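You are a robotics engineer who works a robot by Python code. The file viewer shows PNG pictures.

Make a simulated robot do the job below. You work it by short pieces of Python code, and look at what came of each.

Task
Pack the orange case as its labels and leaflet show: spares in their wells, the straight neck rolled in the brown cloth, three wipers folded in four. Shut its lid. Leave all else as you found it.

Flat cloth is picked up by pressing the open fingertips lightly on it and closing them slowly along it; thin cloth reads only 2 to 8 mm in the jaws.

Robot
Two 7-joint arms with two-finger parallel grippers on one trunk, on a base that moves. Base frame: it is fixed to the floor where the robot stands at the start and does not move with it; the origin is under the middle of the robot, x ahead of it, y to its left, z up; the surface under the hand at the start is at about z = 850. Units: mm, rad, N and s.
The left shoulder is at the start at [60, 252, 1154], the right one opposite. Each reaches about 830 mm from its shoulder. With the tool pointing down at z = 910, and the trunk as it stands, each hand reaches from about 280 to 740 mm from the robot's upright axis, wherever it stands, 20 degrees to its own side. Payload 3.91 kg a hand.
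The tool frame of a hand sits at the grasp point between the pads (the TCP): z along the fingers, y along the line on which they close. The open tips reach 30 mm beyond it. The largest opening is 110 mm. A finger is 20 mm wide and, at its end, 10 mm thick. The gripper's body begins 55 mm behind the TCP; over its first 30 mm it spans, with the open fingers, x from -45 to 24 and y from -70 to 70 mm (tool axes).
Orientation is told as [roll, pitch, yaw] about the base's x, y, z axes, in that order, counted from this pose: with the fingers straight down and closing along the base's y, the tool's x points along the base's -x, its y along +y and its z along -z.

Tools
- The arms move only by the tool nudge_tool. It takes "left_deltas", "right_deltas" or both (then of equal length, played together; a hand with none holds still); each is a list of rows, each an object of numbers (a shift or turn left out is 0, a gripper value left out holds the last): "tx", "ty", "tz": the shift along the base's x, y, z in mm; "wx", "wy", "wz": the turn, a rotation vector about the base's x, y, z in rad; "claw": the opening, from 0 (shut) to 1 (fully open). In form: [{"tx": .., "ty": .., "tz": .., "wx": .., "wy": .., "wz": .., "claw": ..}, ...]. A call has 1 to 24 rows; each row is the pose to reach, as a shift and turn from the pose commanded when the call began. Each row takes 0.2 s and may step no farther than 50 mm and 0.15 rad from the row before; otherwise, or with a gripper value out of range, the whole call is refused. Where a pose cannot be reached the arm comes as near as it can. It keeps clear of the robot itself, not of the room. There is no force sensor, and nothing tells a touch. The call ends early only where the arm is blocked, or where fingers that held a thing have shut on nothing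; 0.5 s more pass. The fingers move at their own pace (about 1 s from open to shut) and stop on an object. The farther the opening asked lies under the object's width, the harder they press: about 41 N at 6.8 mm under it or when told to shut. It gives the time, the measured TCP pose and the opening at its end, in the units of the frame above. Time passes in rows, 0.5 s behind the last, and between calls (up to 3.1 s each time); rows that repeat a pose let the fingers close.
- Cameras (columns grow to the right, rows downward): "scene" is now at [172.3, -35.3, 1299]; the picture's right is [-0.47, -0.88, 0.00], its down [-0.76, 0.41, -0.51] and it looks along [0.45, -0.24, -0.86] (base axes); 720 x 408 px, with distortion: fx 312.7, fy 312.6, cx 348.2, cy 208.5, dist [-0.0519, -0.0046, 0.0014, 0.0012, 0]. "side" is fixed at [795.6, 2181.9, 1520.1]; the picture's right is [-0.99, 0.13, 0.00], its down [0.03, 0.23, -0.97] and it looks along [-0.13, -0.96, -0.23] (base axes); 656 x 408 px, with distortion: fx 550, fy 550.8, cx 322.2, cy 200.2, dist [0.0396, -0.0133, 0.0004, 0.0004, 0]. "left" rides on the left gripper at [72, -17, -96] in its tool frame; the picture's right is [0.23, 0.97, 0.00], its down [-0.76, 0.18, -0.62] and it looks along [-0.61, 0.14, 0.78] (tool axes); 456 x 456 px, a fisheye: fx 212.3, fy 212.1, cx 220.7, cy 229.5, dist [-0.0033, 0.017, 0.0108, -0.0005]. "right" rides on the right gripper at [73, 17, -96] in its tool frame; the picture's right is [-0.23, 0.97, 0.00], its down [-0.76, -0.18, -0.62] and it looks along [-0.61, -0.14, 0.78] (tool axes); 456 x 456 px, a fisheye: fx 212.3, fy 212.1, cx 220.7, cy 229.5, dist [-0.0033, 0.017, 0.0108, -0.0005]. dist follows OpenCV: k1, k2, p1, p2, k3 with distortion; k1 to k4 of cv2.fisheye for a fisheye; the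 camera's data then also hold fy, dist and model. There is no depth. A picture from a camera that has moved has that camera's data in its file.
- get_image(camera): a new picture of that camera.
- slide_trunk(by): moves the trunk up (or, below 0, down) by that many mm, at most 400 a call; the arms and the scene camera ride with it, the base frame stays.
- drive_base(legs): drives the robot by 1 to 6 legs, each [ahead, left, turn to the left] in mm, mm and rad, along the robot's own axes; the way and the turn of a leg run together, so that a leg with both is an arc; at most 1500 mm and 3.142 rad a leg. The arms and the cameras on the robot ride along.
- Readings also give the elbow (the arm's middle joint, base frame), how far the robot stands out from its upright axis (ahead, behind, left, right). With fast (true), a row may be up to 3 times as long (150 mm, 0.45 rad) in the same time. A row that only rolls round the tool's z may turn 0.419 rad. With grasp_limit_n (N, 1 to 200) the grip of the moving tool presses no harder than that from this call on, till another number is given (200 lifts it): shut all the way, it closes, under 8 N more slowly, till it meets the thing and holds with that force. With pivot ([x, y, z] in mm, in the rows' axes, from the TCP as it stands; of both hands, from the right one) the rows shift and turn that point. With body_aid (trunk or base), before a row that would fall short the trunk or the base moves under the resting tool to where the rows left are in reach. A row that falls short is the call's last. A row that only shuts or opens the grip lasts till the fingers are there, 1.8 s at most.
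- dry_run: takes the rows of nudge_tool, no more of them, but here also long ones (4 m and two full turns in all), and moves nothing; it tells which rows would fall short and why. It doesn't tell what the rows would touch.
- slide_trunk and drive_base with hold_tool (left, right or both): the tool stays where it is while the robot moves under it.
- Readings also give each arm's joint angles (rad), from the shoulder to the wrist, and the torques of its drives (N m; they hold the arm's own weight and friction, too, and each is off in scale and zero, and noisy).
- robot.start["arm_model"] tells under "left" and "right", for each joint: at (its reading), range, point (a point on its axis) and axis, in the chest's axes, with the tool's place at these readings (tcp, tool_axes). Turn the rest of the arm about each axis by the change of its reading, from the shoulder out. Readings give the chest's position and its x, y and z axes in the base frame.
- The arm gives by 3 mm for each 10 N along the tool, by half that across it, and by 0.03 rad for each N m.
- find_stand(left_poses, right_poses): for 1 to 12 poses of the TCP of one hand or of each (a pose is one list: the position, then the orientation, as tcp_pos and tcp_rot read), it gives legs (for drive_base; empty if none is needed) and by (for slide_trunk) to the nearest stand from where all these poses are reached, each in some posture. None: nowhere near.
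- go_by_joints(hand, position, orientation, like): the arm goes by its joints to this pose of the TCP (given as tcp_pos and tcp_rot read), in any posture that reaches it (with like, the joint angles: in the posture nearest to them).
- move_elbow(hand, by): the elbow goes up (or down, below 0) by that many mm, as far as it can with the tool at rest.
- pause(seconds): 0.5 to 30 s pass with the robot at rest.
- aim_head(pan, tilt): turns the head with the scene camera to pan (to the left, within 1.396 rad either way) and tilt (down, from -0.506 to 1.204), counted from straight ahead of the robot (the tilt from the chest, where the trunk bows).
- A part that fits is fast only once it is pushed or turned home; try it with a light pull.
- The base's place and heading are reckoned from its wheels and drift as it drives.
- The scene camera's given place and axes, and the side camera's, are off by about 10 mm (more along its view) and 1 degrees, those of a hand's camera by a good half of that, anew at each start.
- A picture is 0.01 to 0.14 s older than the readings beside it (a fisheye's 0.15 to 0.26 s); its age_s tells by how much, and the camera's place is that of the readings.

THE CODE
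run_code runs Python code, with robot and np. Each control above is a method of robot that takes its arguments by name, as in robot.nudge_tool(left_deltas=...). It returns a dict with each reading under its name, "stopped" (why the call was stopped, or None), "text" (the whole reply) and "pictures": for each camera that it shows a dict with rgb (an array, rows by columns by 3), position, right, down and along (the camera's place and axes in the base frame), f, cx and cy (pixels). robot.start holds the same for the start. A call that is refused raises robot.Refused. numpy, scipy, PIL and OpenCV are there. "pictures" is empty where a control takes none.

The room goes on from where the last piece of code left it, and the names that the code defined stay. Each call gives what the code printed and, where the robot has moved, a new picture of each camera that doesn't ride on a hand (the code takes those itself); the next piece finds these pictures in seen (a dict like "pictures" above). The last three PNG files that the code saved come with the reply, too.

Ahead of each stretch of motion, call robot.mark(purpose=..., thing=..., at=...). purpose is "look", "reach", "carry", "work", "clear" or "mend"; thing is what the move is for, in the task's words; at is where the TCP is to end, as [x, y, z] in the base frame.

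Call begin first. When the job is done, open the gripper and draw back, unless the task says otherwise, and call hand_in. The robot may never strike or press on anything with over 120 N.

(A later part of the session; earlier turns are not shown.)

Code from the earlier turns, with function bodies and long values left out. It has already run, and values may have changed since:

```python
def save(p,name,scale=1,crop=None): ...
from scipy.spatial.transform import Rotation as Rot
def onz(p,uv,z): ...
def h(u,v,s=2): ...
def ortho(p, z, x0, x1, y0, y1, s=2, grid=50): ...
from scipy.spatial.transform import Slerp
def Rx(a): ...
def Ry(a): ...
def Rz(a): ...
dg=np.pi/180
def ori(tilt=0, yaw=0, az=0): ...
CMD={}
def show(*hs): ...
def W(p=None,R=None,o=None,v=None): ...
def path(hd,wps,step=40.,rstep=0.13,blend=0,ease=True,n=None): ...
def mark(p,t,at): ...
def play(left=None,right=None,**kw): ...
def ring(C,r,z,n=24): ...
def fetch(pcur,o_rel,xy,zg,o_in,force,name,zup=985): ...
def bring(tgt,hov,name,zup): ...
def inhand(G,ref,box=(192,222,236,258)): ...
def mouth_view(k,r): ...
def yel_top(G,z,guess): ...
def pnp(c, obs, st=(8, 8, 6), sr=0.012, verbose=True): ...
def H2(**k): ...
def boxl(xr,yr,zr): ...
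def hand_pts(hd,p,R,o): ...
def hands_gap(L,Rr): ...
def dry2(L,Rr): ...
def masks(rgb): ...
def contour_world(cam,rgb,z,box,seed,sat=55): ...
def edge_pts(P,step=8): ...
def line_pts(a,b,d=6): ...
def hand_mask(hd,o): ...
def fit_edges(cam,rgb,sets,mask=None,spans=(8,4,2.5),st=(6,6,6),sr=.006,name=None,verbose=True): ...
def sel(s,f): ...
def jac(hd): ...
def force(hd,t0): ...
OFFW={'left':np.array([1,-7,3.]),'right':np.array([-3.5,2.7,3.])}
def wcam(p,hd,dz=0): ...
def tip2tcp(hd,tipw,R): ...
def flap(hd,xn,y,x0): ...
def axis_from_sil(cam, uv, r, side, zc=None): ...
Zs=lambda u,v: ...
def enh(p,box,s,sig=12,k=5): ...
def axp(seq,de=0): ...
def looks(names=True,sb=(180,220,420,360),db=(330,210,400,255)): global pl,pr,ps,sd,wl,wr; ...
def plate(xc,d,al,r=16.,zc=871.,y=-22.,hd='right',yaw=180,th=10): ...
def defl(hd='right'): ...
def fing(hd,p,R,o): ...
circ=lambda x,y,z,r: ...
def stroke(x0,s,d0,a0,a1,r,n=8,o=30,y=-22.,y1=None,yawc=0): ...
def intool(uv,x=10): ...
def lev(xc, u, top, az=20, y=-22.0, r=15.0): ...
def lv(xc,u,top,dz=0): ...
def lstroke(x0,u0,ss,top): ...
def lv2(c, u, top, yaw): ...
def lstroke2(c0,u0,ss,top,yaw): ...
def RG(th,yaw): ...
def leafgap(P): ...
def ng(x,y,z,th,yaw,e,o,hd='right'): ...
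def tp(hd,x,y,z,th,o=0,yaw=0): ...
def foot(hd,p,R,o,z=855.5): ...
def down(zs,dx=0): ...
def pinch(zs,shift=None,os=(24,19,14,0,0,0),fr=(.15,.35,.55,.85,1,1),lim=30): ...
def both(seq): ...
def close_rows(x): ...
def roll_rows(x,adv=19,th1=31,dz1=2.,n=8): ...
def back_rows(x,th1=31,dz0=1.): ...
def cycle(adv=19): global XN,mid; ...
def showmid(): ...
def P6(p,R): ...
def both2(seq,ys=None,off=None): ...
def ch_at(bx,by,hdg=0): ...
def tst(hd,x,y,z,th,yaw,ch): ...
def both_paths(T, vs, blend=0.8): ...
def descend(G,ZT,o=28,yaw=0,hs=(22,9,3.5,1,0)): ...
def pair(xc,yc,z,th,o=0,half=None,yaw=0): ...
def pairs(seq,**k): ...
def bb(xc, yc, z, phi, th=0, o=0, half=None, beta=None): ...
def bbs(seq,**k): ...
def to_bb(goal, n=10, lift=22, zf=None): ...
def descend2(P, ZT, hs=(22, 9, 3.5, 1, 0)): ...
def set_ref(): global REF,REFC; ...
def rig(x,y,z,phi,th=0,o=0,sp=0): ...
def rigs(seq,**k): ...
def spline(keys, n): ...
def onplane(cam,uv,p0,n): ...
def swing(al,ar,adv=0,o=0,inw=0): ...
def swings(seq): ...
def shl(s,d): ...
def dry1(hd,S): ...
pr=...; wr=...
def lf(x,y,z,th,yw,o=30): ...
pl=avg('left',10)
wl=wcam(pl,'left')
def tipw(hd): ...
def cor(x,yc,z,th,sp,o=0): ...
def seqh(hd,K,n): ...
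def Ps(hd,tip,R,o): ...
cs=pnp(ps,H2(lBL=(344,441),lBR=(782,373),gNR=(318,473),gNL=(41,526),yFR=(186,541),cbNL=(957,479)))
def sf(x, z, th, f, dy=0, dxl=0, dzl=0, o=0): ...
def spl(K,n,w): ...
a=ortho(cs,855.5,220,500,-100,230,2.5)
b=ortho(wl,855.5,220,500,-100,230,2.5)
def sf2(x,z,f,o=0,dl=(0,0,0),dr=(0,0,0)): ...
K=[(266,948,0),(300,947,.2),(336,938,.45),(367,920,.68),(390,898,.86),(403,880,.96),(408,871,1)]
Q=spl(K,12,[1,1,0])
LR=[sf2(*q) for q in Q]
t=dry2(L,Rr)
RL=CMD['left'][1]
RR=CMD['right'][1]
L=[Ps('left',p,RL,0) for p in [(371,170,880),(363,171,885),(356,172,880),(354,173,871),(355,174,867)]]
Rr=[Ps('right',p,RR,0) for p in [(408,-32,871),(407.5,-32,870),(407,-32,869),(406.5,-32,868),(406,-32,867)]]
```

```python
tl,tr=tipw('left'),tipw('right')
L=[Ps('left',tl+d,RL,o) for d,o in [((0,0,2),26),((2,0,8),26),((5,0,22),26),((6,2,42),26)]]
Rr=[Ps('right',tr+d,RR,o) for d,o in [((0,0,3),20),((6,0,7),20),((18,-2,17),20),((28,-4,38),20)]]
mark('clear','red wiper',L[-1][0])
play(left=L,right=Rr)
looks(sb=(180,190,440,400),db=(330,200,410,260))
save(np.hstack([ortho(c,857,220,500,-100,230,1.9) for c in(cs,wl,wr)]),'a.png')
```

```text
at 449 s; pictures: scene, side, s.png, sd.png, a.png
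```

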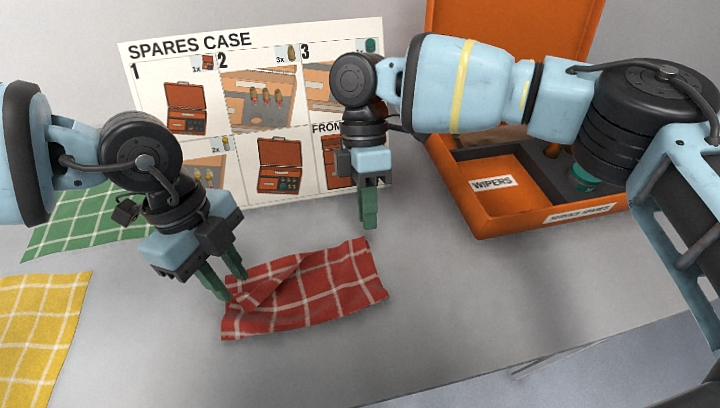

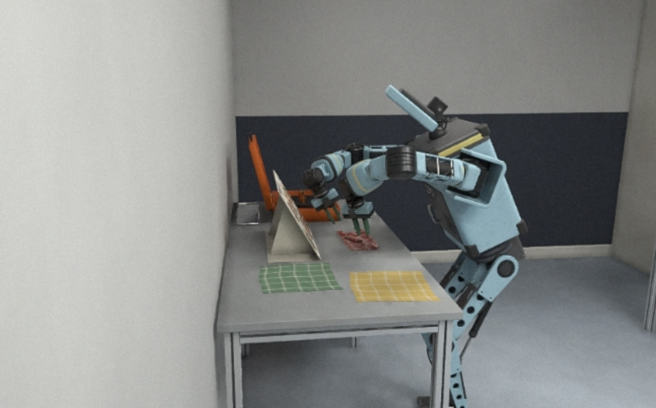

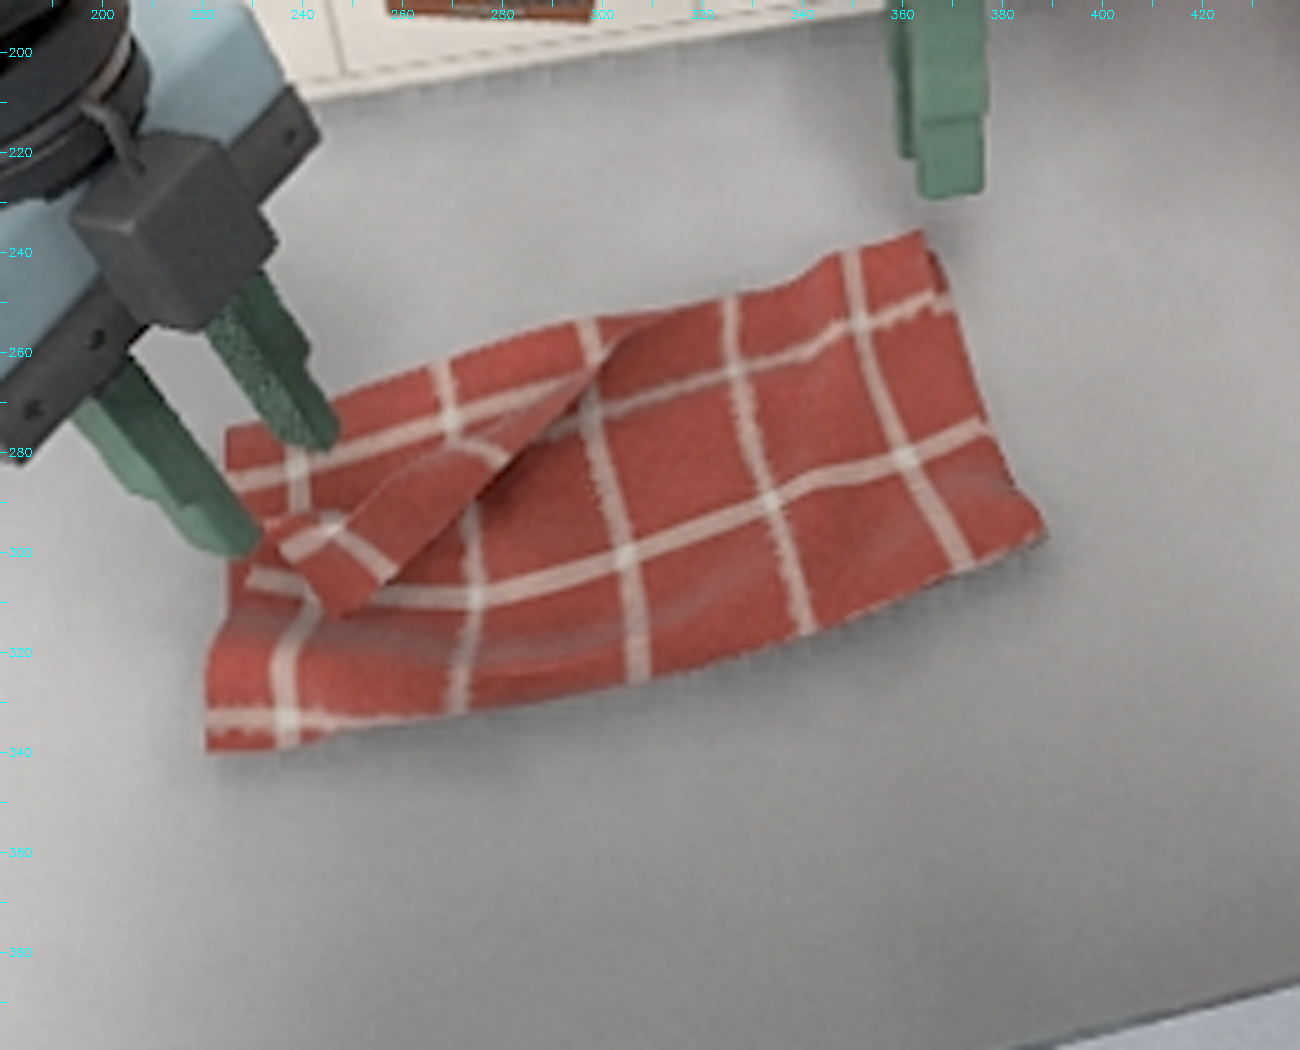

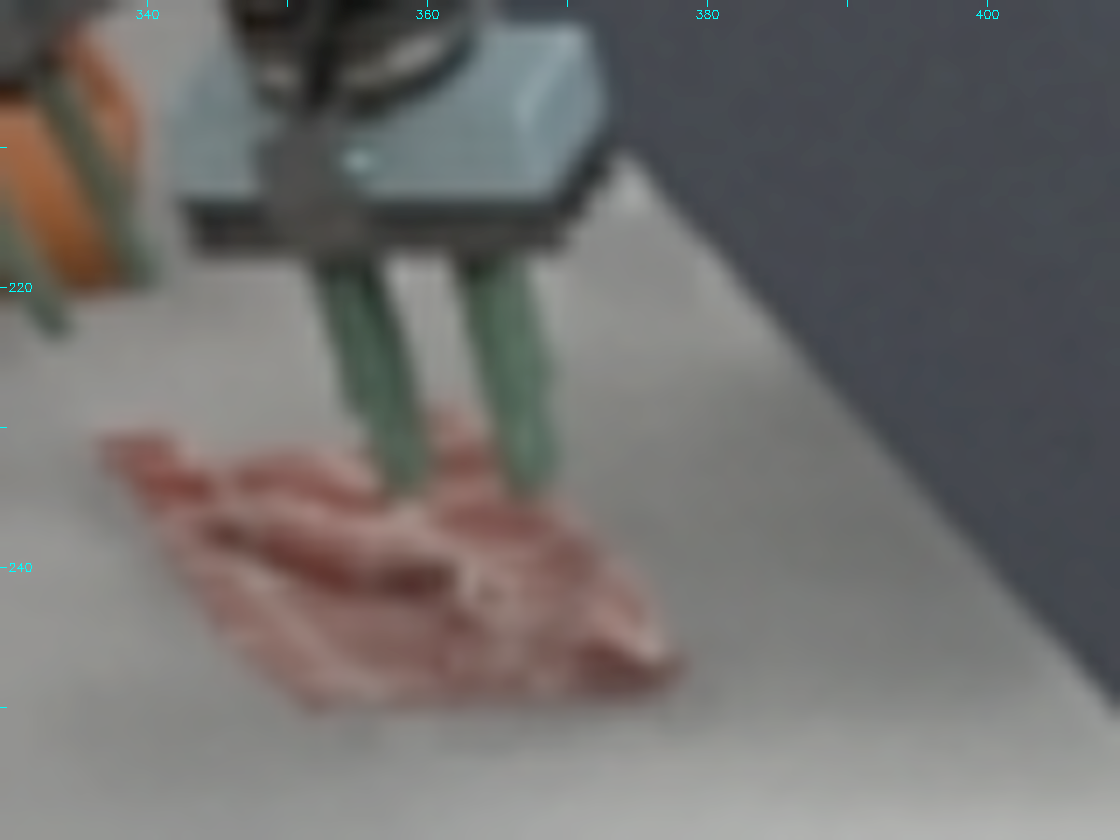

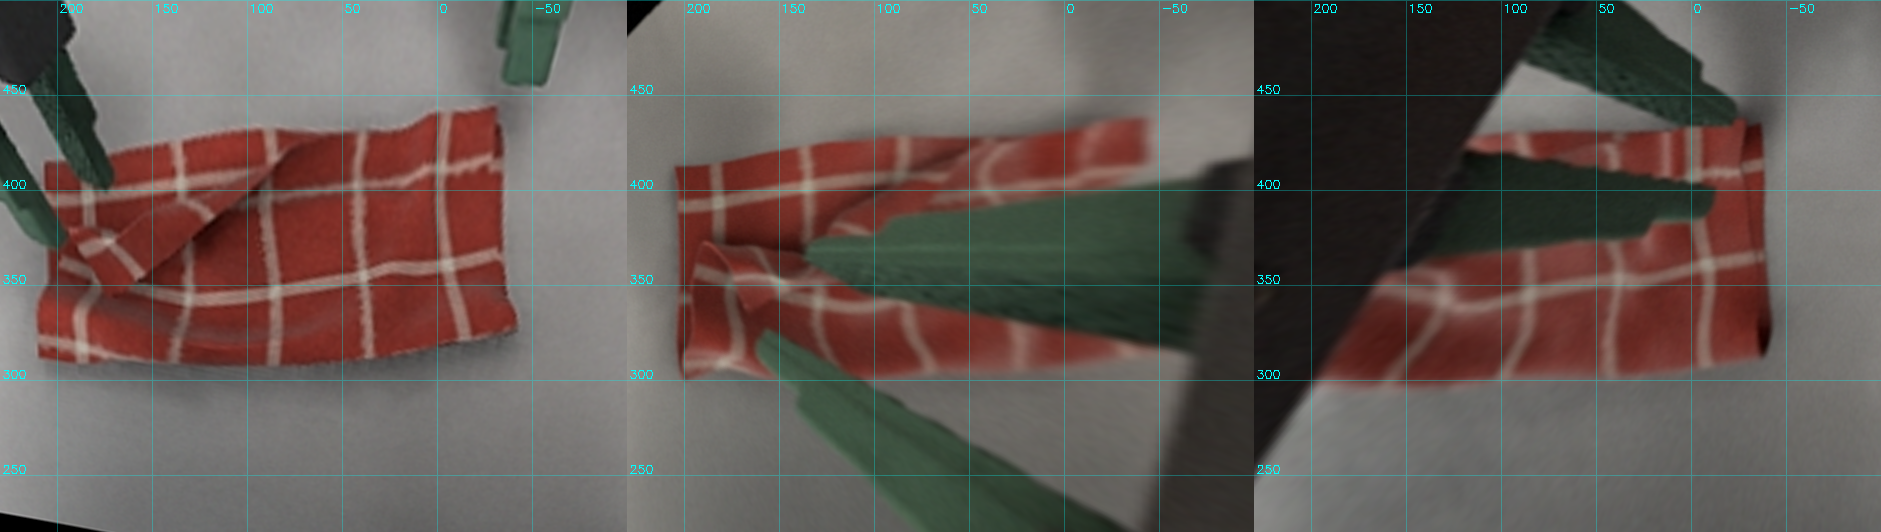

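```python
Rp=ori(0,206)
wp=[W(*Ps('left',(350,135,893),Rp,0),v=22),W(*Ps('left',(343,120,874),Rp,0),v=14),W(*Ps('left',(343,120,861),Rp,0),v=8),W(*Ps('left',(372,143,860),Rp,0),v=12),W(*Ps('left',(402,166,861),Rp,0),v=12),W(*Ps('left',(420,176,866),Rp,0),v=12),W(*Ps('left',(428,176,895),Rp,0),v=20)]
L=path('left',wp,blend=.35);print(len(L),min(hands_gap(L,[tuple(CMD['right'])])),min(leafgap(hand_pts('left',*a)) for a in L));t=dry1('left',L);print(t)
print([ (a[0]+OFFW['left']+a[1][:,2]*30).round(0).tolist() for a in L])
if 'every row' in t:
    mark('mend','red wiper',L[-1][0])
    play(left=L)
    looks(sb=(180,190,440,400),db=(330,200,410,260))
    save(np.hstack([ortho(c,857,220,500,-100,230,1.9) for c in(cs,wl,wr)]),'a.png')
```

```text
19 102 99
every row is in reach
[[360.0, 172.0, 907.0], [357.0, 164.0, 904.0], [355.0, 155.0, 900.0], [353.0, 147.0, 897.0], [351.0, 138.0, 894.0], [348.0, 130.0, 886.0], [344.0, 122.0, 876.0], [343.0, 120.0, 868.0], [345.0, 121.0, 861.0], [354.0, 129.0, 861.0], [363.0, 136.0, 860.0], [372.0, 143.0, 860.0], [382.0, 150.0, 860.0], [391.0, 158.0, 861.0], [400.0, 165.0, 861.0], [410.0, 171.0, 863.0], [420.0, 176.0, 868.0], [425.0, 176.0, 886.0], [428.0, 176.0, 895.0]]
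at 453 s; pictures: scene, side, s.png, sd.png, a.png
```

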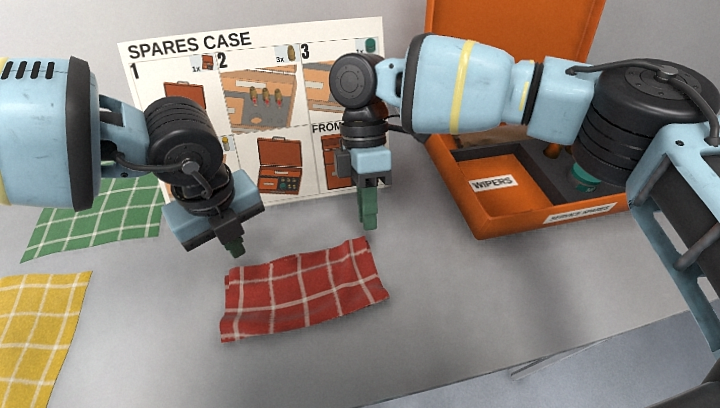

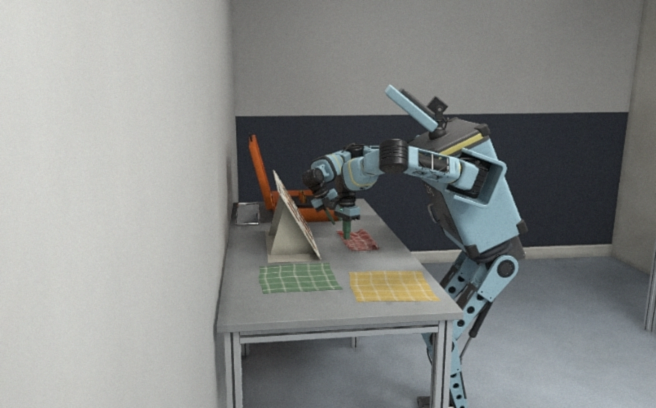

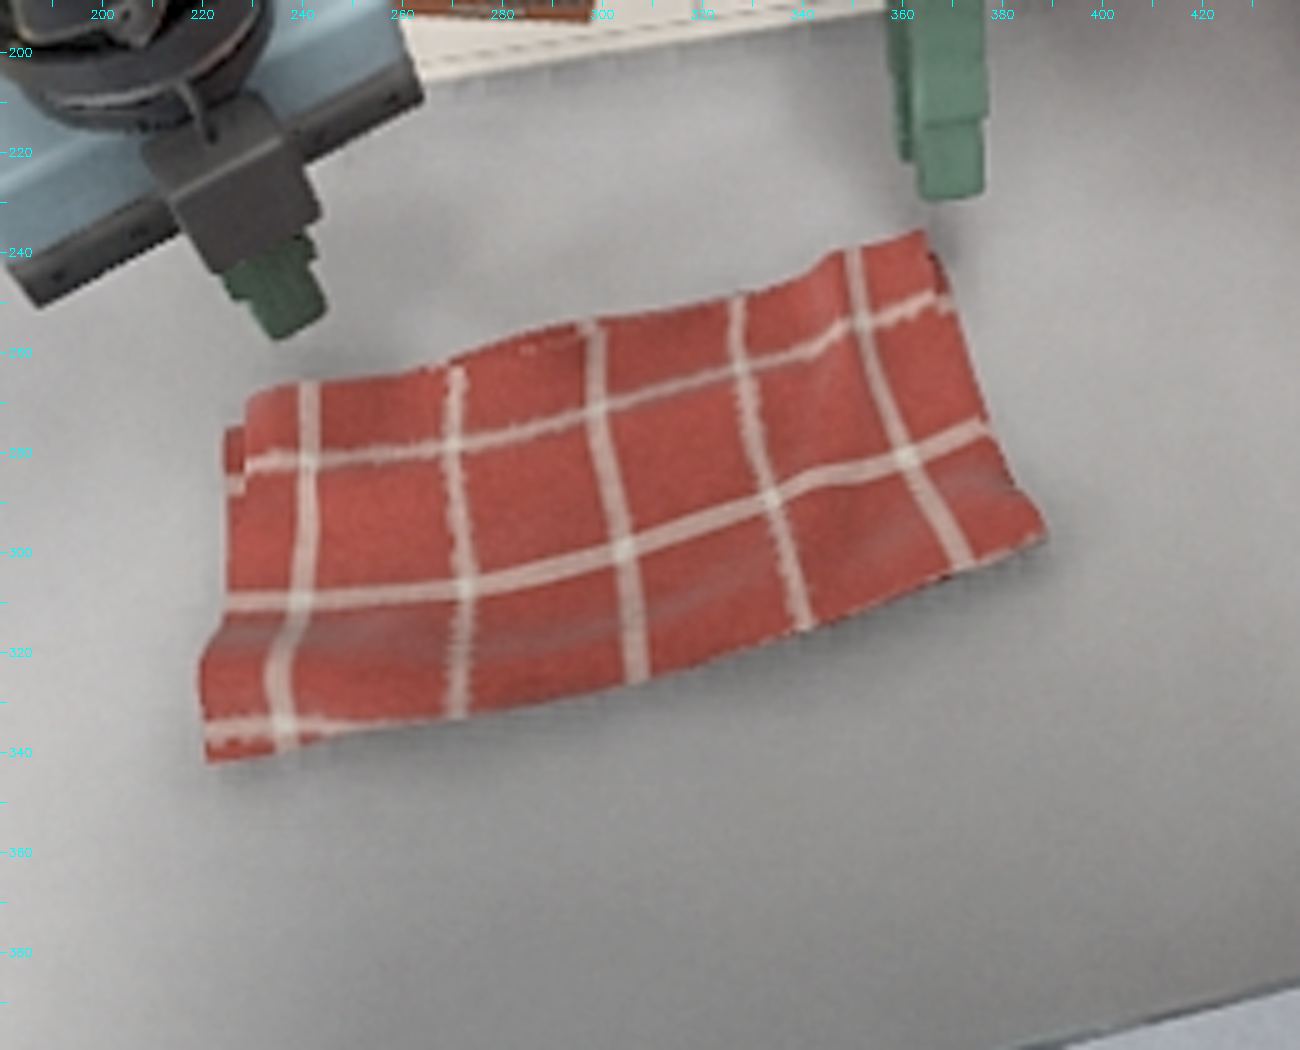

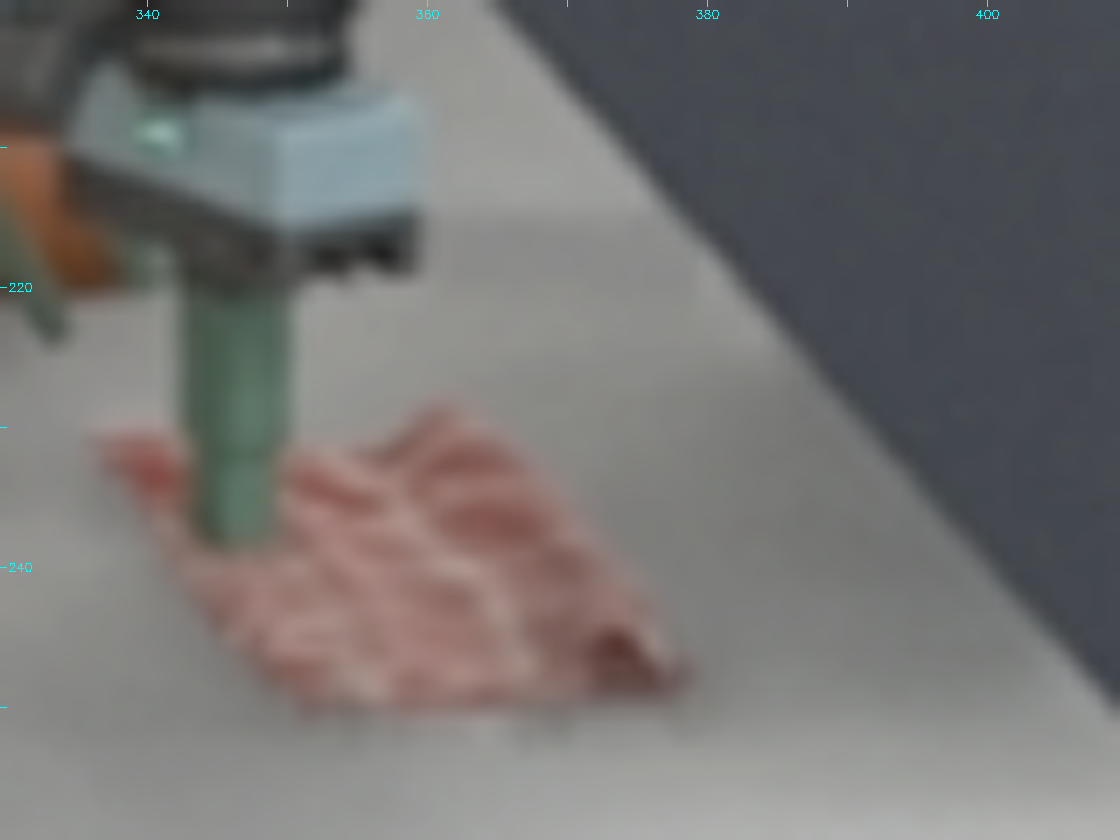

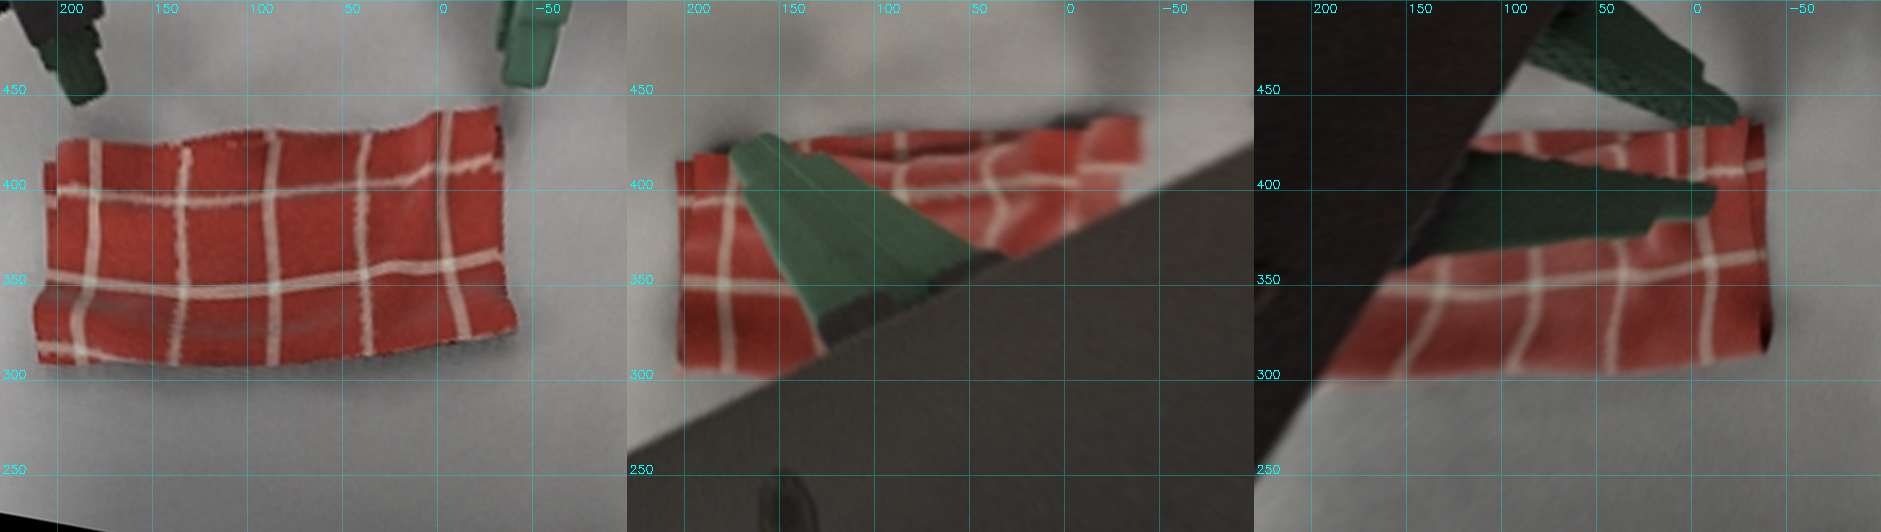

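```python
def bb2(xc,yc,z,phi,o,half=47,bl=0,br=10.5):
    Q=Rz(phi*dg);u=Q[:,0];out={}
    for hd,s,yw,b in(('left',1,180,bl),('right',-1,0,br)):
        R=Q@Ry(s*b*dg)@ori(0,yw);out[hd]=Ps(hd,np.array([xc,yc,z])+s*half*u,R,o)
    return out
g=bb2(361.5,84,886,2,52)
print('gap old',hands_gap([bb(390,60,880,0,0,31,47,5)['left']],[bb(390,60,880,0,0,31,47,5)['right']]),'new',hands_gap([g['left']],[g['right']]))
RRm=Slerp([0,1],Rot.from_matrix(np.array([CMD['right'][1],g['right'][1]])))
RLm=Slerp([0,1],Rot.from_matrix(np.array([CMD['left'][1],g['left'][1]])))
n=13
Kr=spl([(434,-36,905,0),(385,-28,912,.33),(335,5,910,.66),(314,52,900,.92),(314.5,82.4,886,1)],n,[1,1,1,120])
Kl=spl([(428,176,895,0),(424,150,897,.4),(416,112,894,.8),(408.5,85.6,886,1)],n,[1,1,1,0])
o0=CMD['right'][2]
Rr=[Ps('right',k[:3],RRm(min(1,k[3])).as_matrix(),o0+(52-o0)*min(1,(i+1)/7)) for i,k in enumerate(Kr)]
L=[Ps('left',k[:3],RLm(min(1,k[3])).as_matrix(),52*min(1,(i+1)/7)) for i,k in enumerate(Kl)]
print(hands_gap(L,Rr));print([round(Rot.from_matrix(Rr[i+1][1]@Rr[i][1].T).magnitude(),3) for i in range(n-1)]);print(dry2(L,Rr))
```

```text
gap old [18] new [20]
[111, 103, 93, 83, 72, 61, 51, 45, 40, 27, 22, 19, 20]
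[0.141, 0.171, 0.165, 0.158, 0.153, 0.149, 0.149, 0.155, 0.138, 0.1, 0.06, 0.024]
every row is in reach
at 453 s; pictures: scene, side
```

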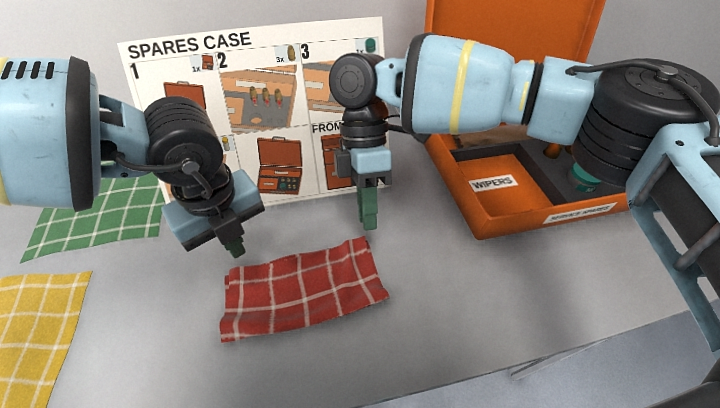

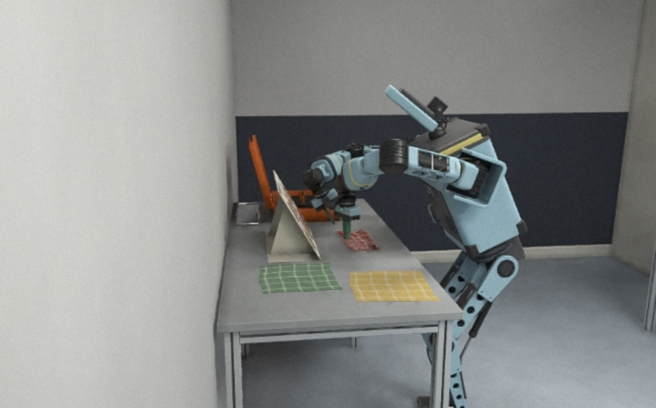

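```python
n=16
Kr=spl([(434,-36,905,0),(385,-28,912,.33),(335,5,910,.66),(314,52,900,.92),(314.5,82.4,886,1)],n,[1,1,1,120])
Kl=spl([(428,176,895,0),(424,150,897,.4),(416,112,894,.8),(408.5,85.6,886,1)],n,[1,1,1,0])
Rr=[Ps('right',k[:3],RRm(min(1,k[3])).as_matrix(),o0+(52-o0)*min(1,(i+1)/7)) for i,k in enumerate(Kr)]
L=[Ps('left',k[:3],RLm(min(1,k[3])).as_matrix(),52*min(1,(i+1)/7)) for i,k in enumerate(Kl)]
mark('reach','red wiper',L[-1][0])
play(left=L,right=Rr)
defl('left');defl('right');show()
looks(sb=(180,190,440,400),db=(330,200,410,260))
save(np.hstack([ortho(c,857,220,500,-100,230,1.9) for c in(cs,wl,wr)]),'a.png')
im=np.hstack([pl['rgb'],pr['rgb']]);save((255*(im/255.)**(1/1.5)).astype(np.uint8),'lr2.png',2)
```

```text
left defl [1.0, -0.7, 0.3] rot [0.28, 0.13, 0.21]
right defl [0.4, 0.1, -0.3] rot [0.28, 0.02, -0.17]
left pos [412.0, 95.2, 913.3] rot [-0.005, -0.002, -3.103] open 51.5 elb [337.9, 365.3, 1231.1] 
   q [2.283, 0.155, -2.056, 1.681, -1.321, 1.122, 1.443] tq [16.43, 4.38, 6.42, -1.92, 0.33, -0.37, -0.46] 
   cmd [411.   95.9 913. ]
right pos [314.1, 88.3, 913.9] rot [0.005, -0.183, 0.031] open 51.9 elb [337.9, -195.9, 1212.1] 
   q [2.213, 0.178, -1.923, 2.103, 1.401, -1.25, 1.911] tq [13.5, 0.72, 8.34, -0.51, -0.18, -0.08, -0.09] 
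   cmd [313.7  88.2 914.2]
t 457.0 stopped None base [-48.7, 89.2, -0.007] chest [-6.1, 89.5, 1163.2]
at 457 s; pictures: scene, side, sd.png, a.png, lr2.png
```

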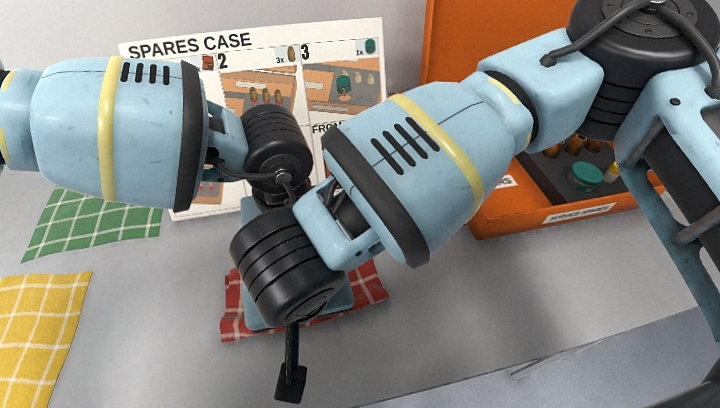

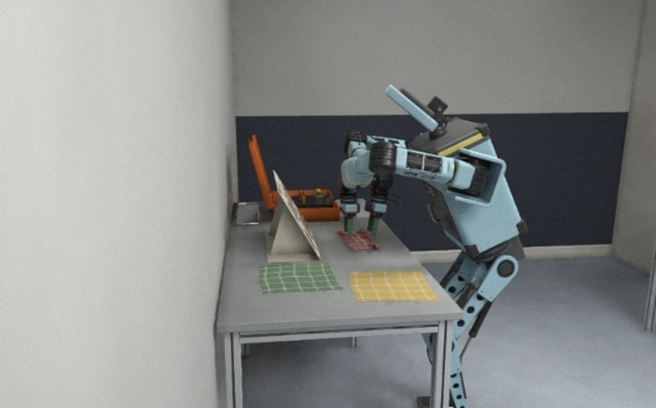

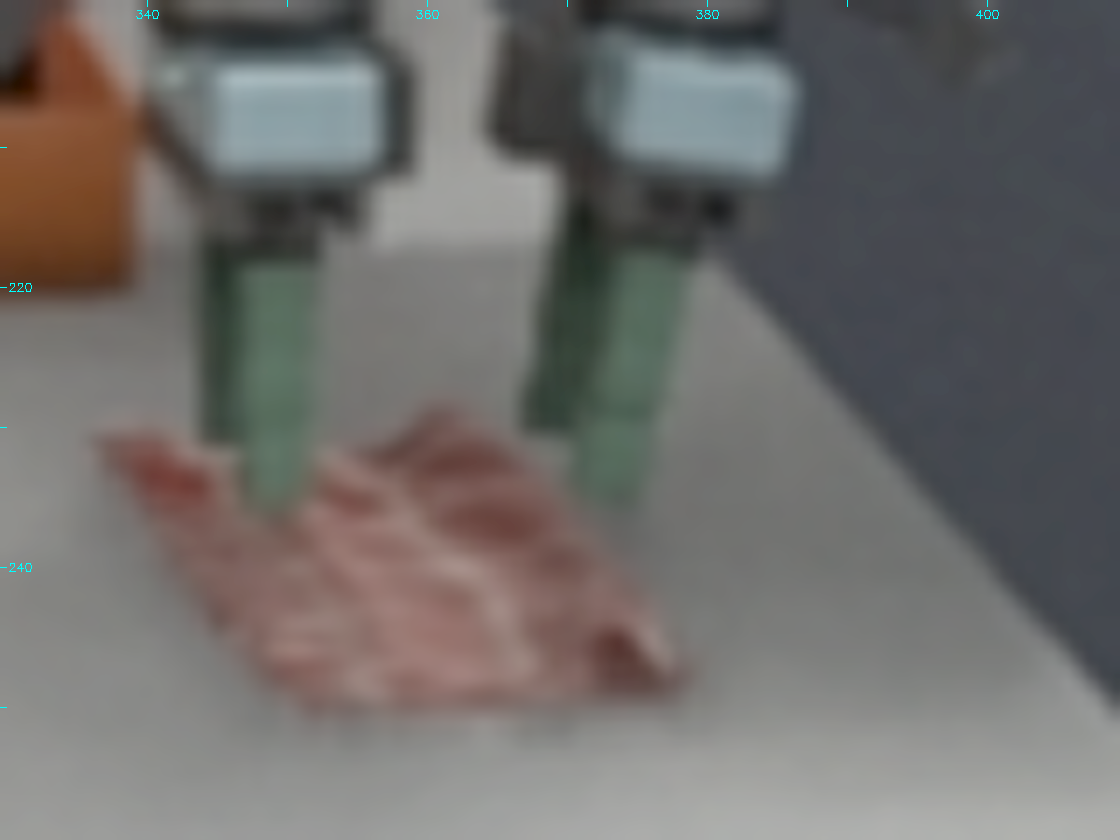

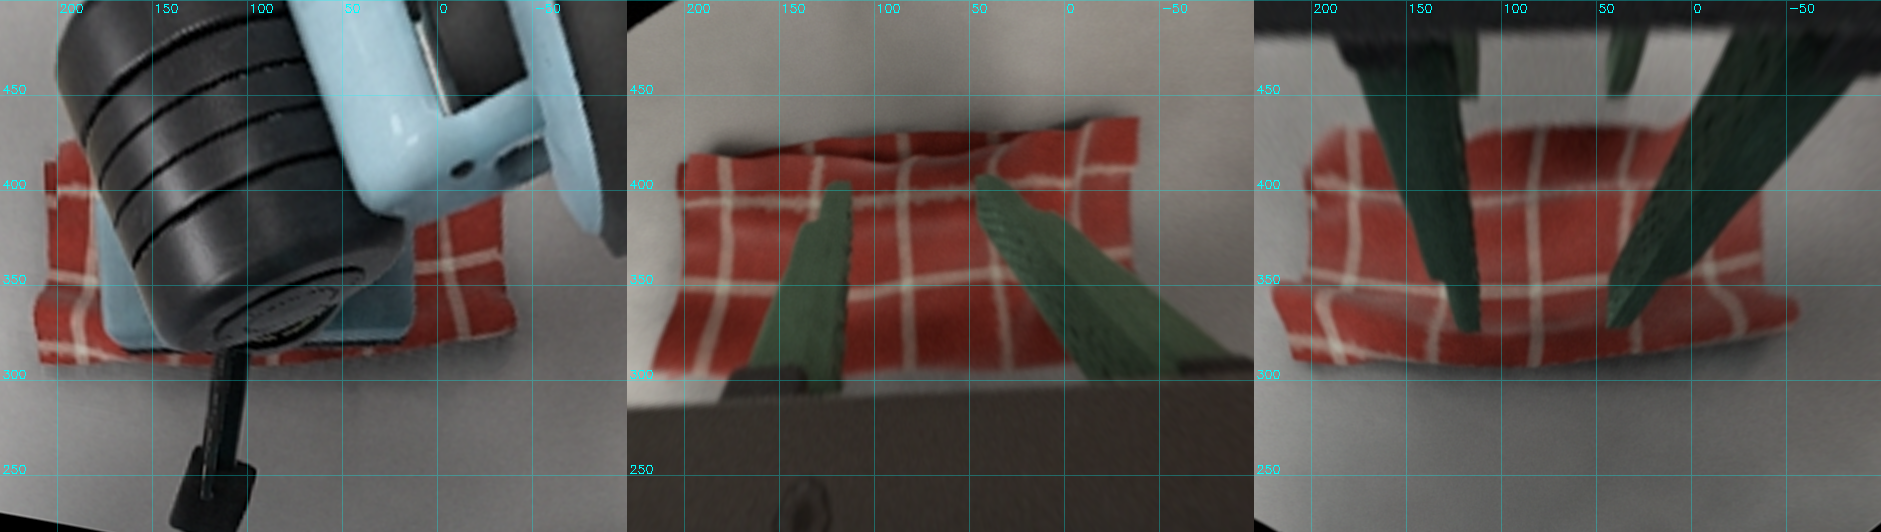

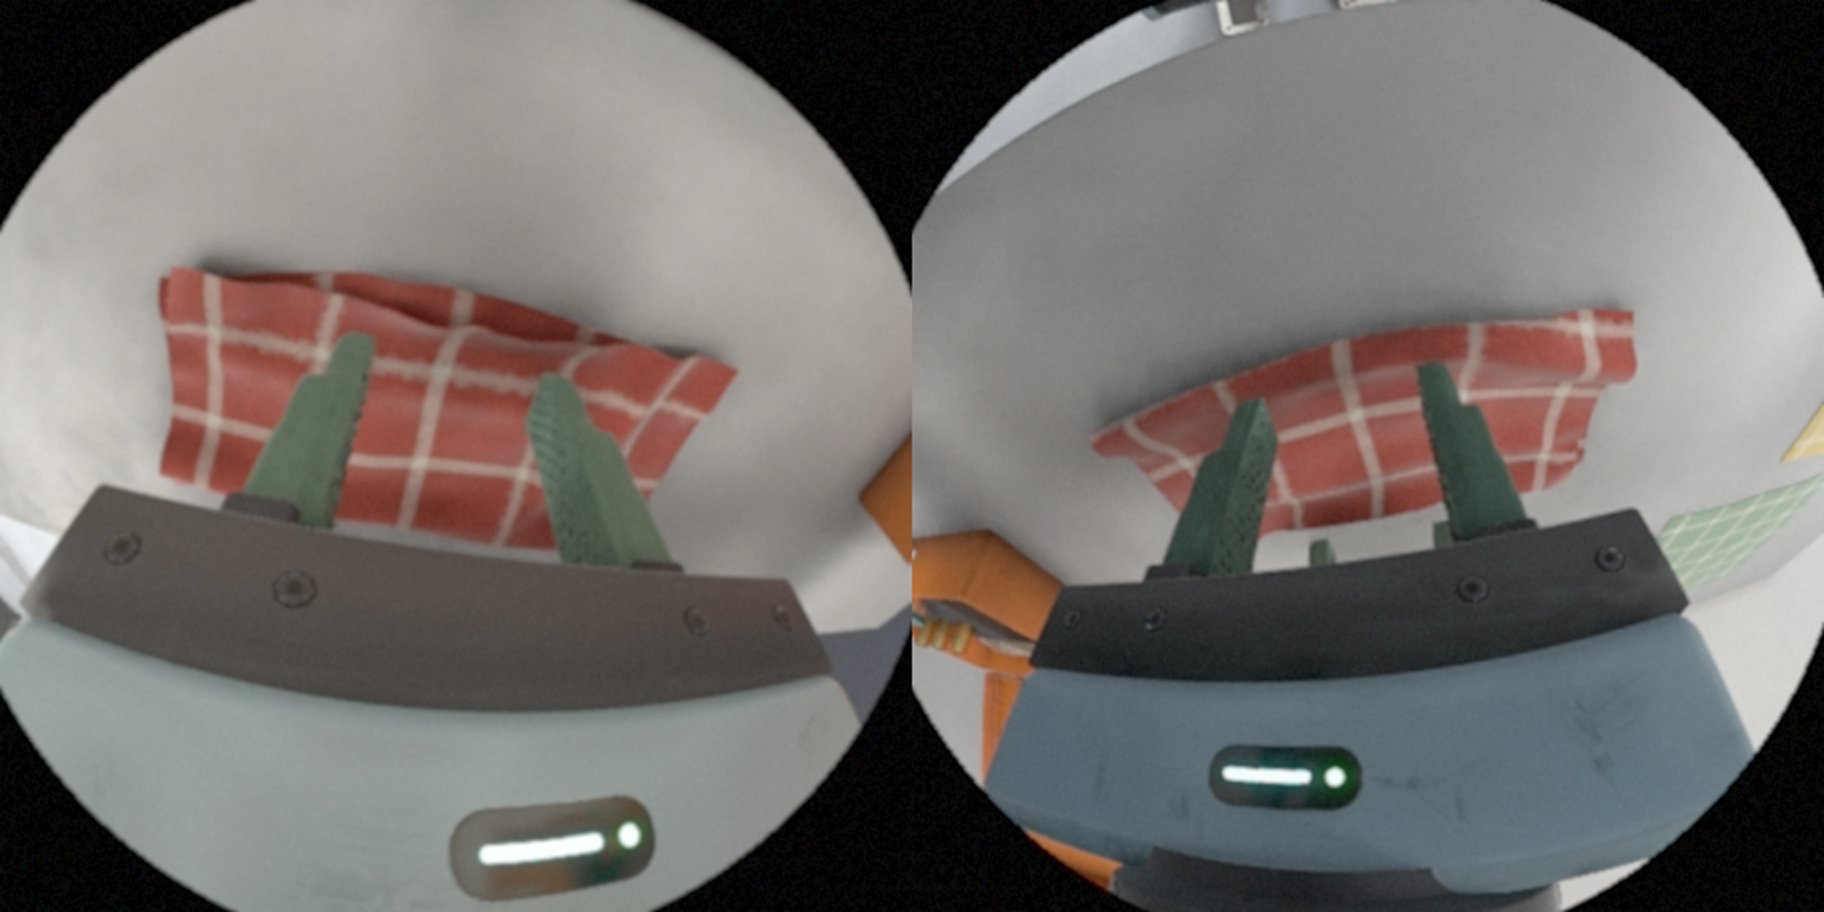

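```python
S=descend2({'left':(408,85.5),'right':(316.5,83.5)},{'left':880.5,'right':883.0},hs=(20,8,3,0))
print(hands_gap(S['left'],S['right']))
play(**S)
defl('left');defl('right')
looks(sb=(180,190,440,400),db=(330,200,410,260))
pl0,pr0,wl0,wr0=pl,pr,wl,wr
A0_=np.hstack([ortho(c,857,270,460,-70,230,2.1) for c in(cs,wl,wr)]);save(A0_,'a.png')
im=np.hstack([pl['rgb'],pr['rgb']]);save((255*(im/255.)**(1/1.5)).astype(np.uint8),'lr2.png',2)
```

```text
[18, 17, 17, 17]
left defl [1.1, -0.8, 2.9] rot [0.23, 0.01, 0.27]
right defl [0.1, -0.2, 2.3] rot [0.12, -0.1, -0.15]
at 458 s; pictures: scene, side, sd.png, a.png, lr2.png
```

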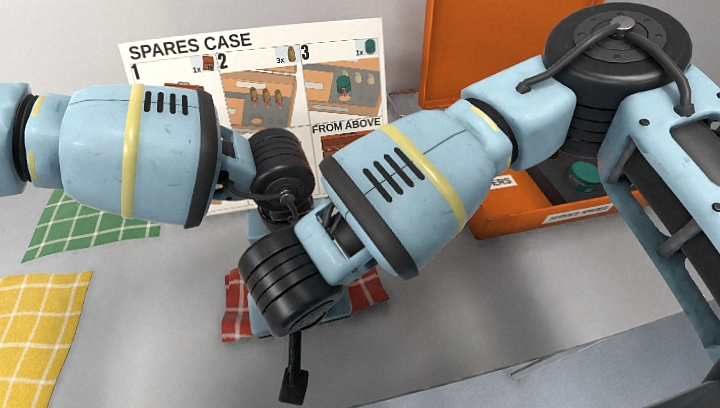

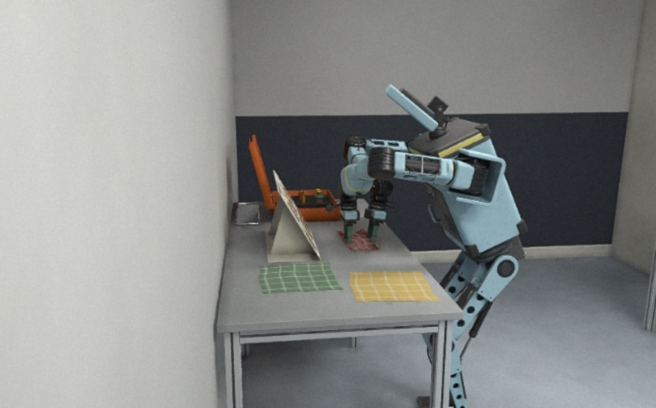

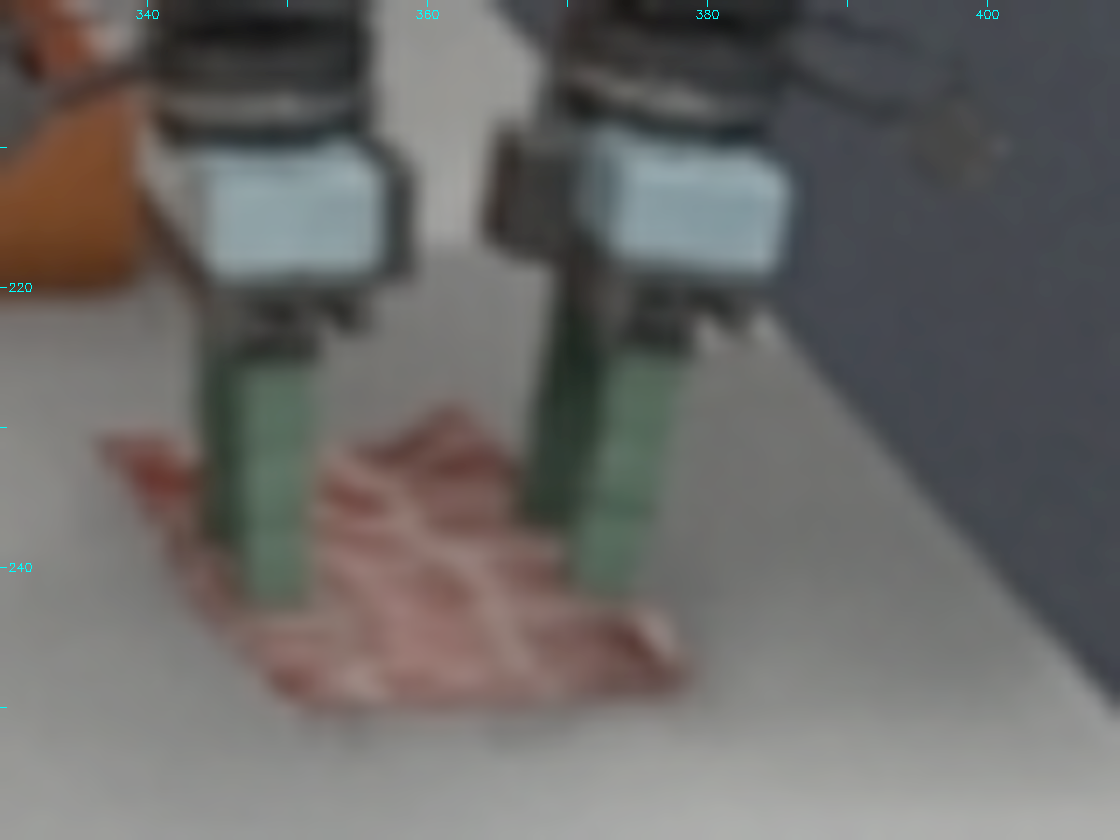

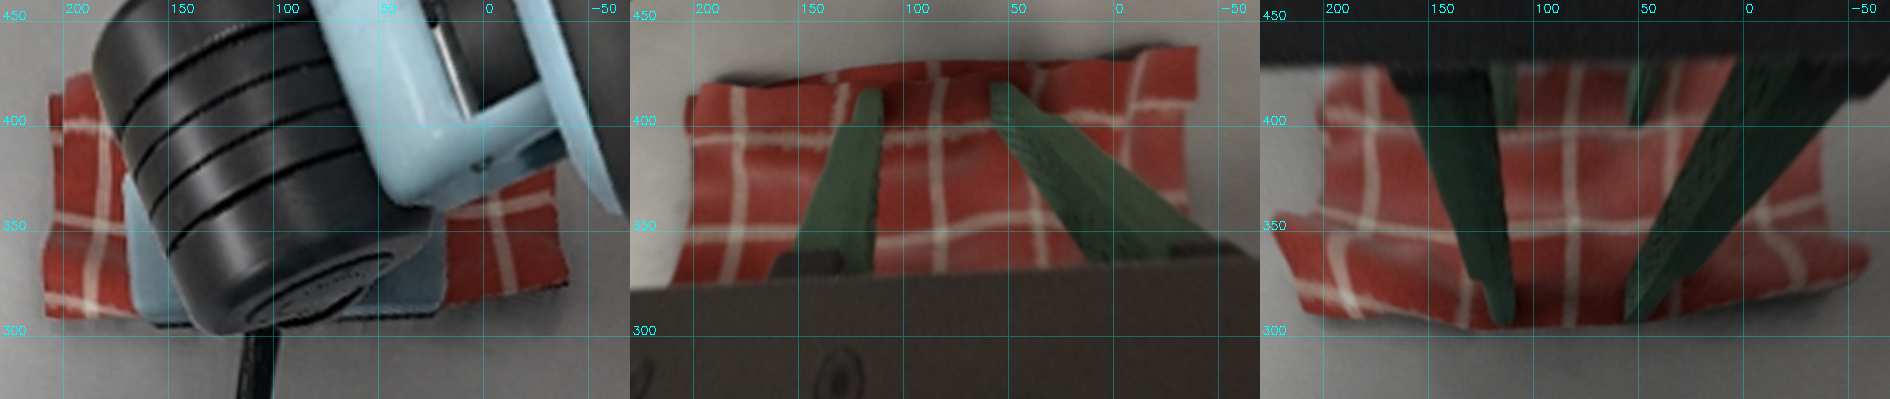

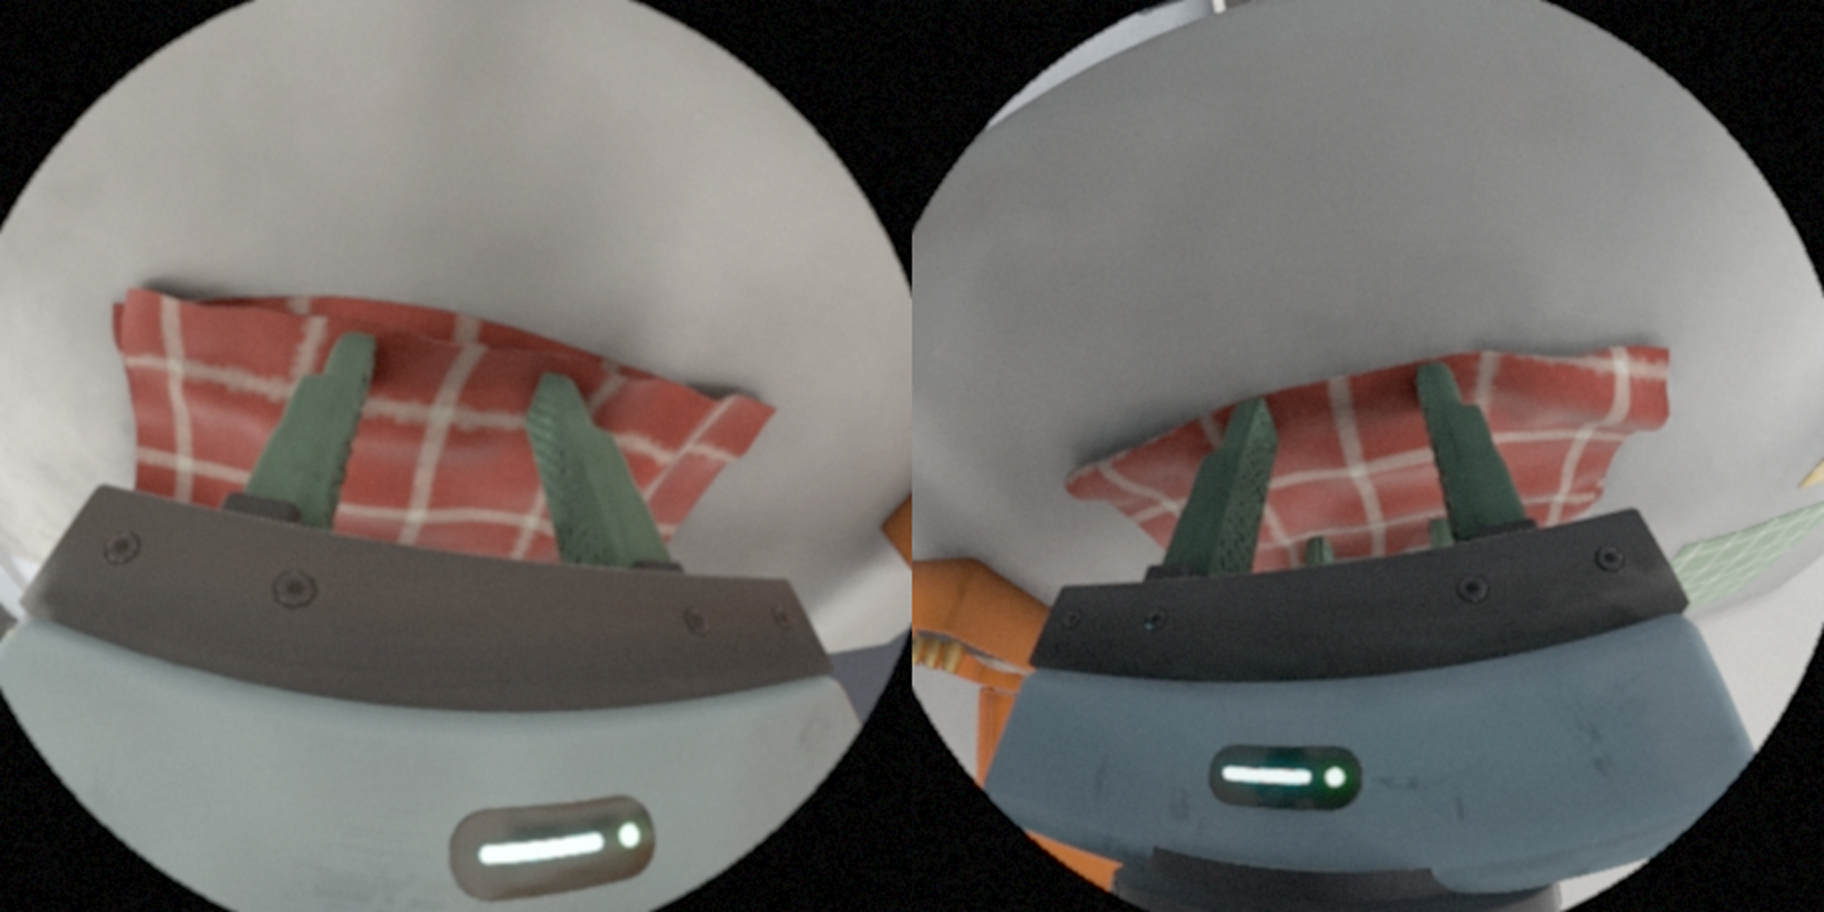

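```python
mark('work','red wiper',CMD['left'][0])
pinch({'left':880.3,'right':883.0},os=(47,41,35,29,24,19,14,0,0),fr=(0,)*9)
defl('left');defl('right');show()
looks(sb=(180,190,440,400),db=(330,200,410,260))
A1_=np.hstack([ortho(c,857,270,460,-70,230,2.1) for c in(cs,wl,wr)]);save(np.vstack([A0_,A1_]),'a.png')
im=np.hstack([pl['rgb'],pr['rgb']]);save((255*(im/255.)**(1/1.5)).astype(np.uint8),'lr2.png',2)
```

```text
left defl [0.7, -1.3, 3.5] rot [-0.28, -0.12, -0.19]
right defl [0.3, 0.6, 2.2] rot [0.22, 0.02, -0.12]
left pos [411.2, 94.5, 883.8] rot [0.005, 0.002, -3.11] open 8.6 elb [342.0, 362.1, 1213.0] 
   q [2.229, 0.145, -2.086, 1.669, -1.377, 1.075, 1.456] tq [15.15, 4.48, 4.22, -1.19, 0.16, -0.26, -0.42] 
   cmd [410.5  95.8 880.3]
right pos [316.0, 89.9, 885.2] rot [0.004, -0.183, 0.032] open 3.1 elb [341.1, -190.0, 1191.0] 
   q [2.152, 0.161, -1.965, 2.07, 1.333, -1.23, 1.922] tq [11.86, 0.47, 6.6, 0.41, 0.04, 0.05, -0.08] 
   cmd [315.7  89.3 883. ]
t 467.1 stopped None base [-48.7, 89.2, -0.007] chest [-6.8, 89.6, 1163.2]
at 467 s; pictures: scene, side, sd.png, a.png, lr2.png
```

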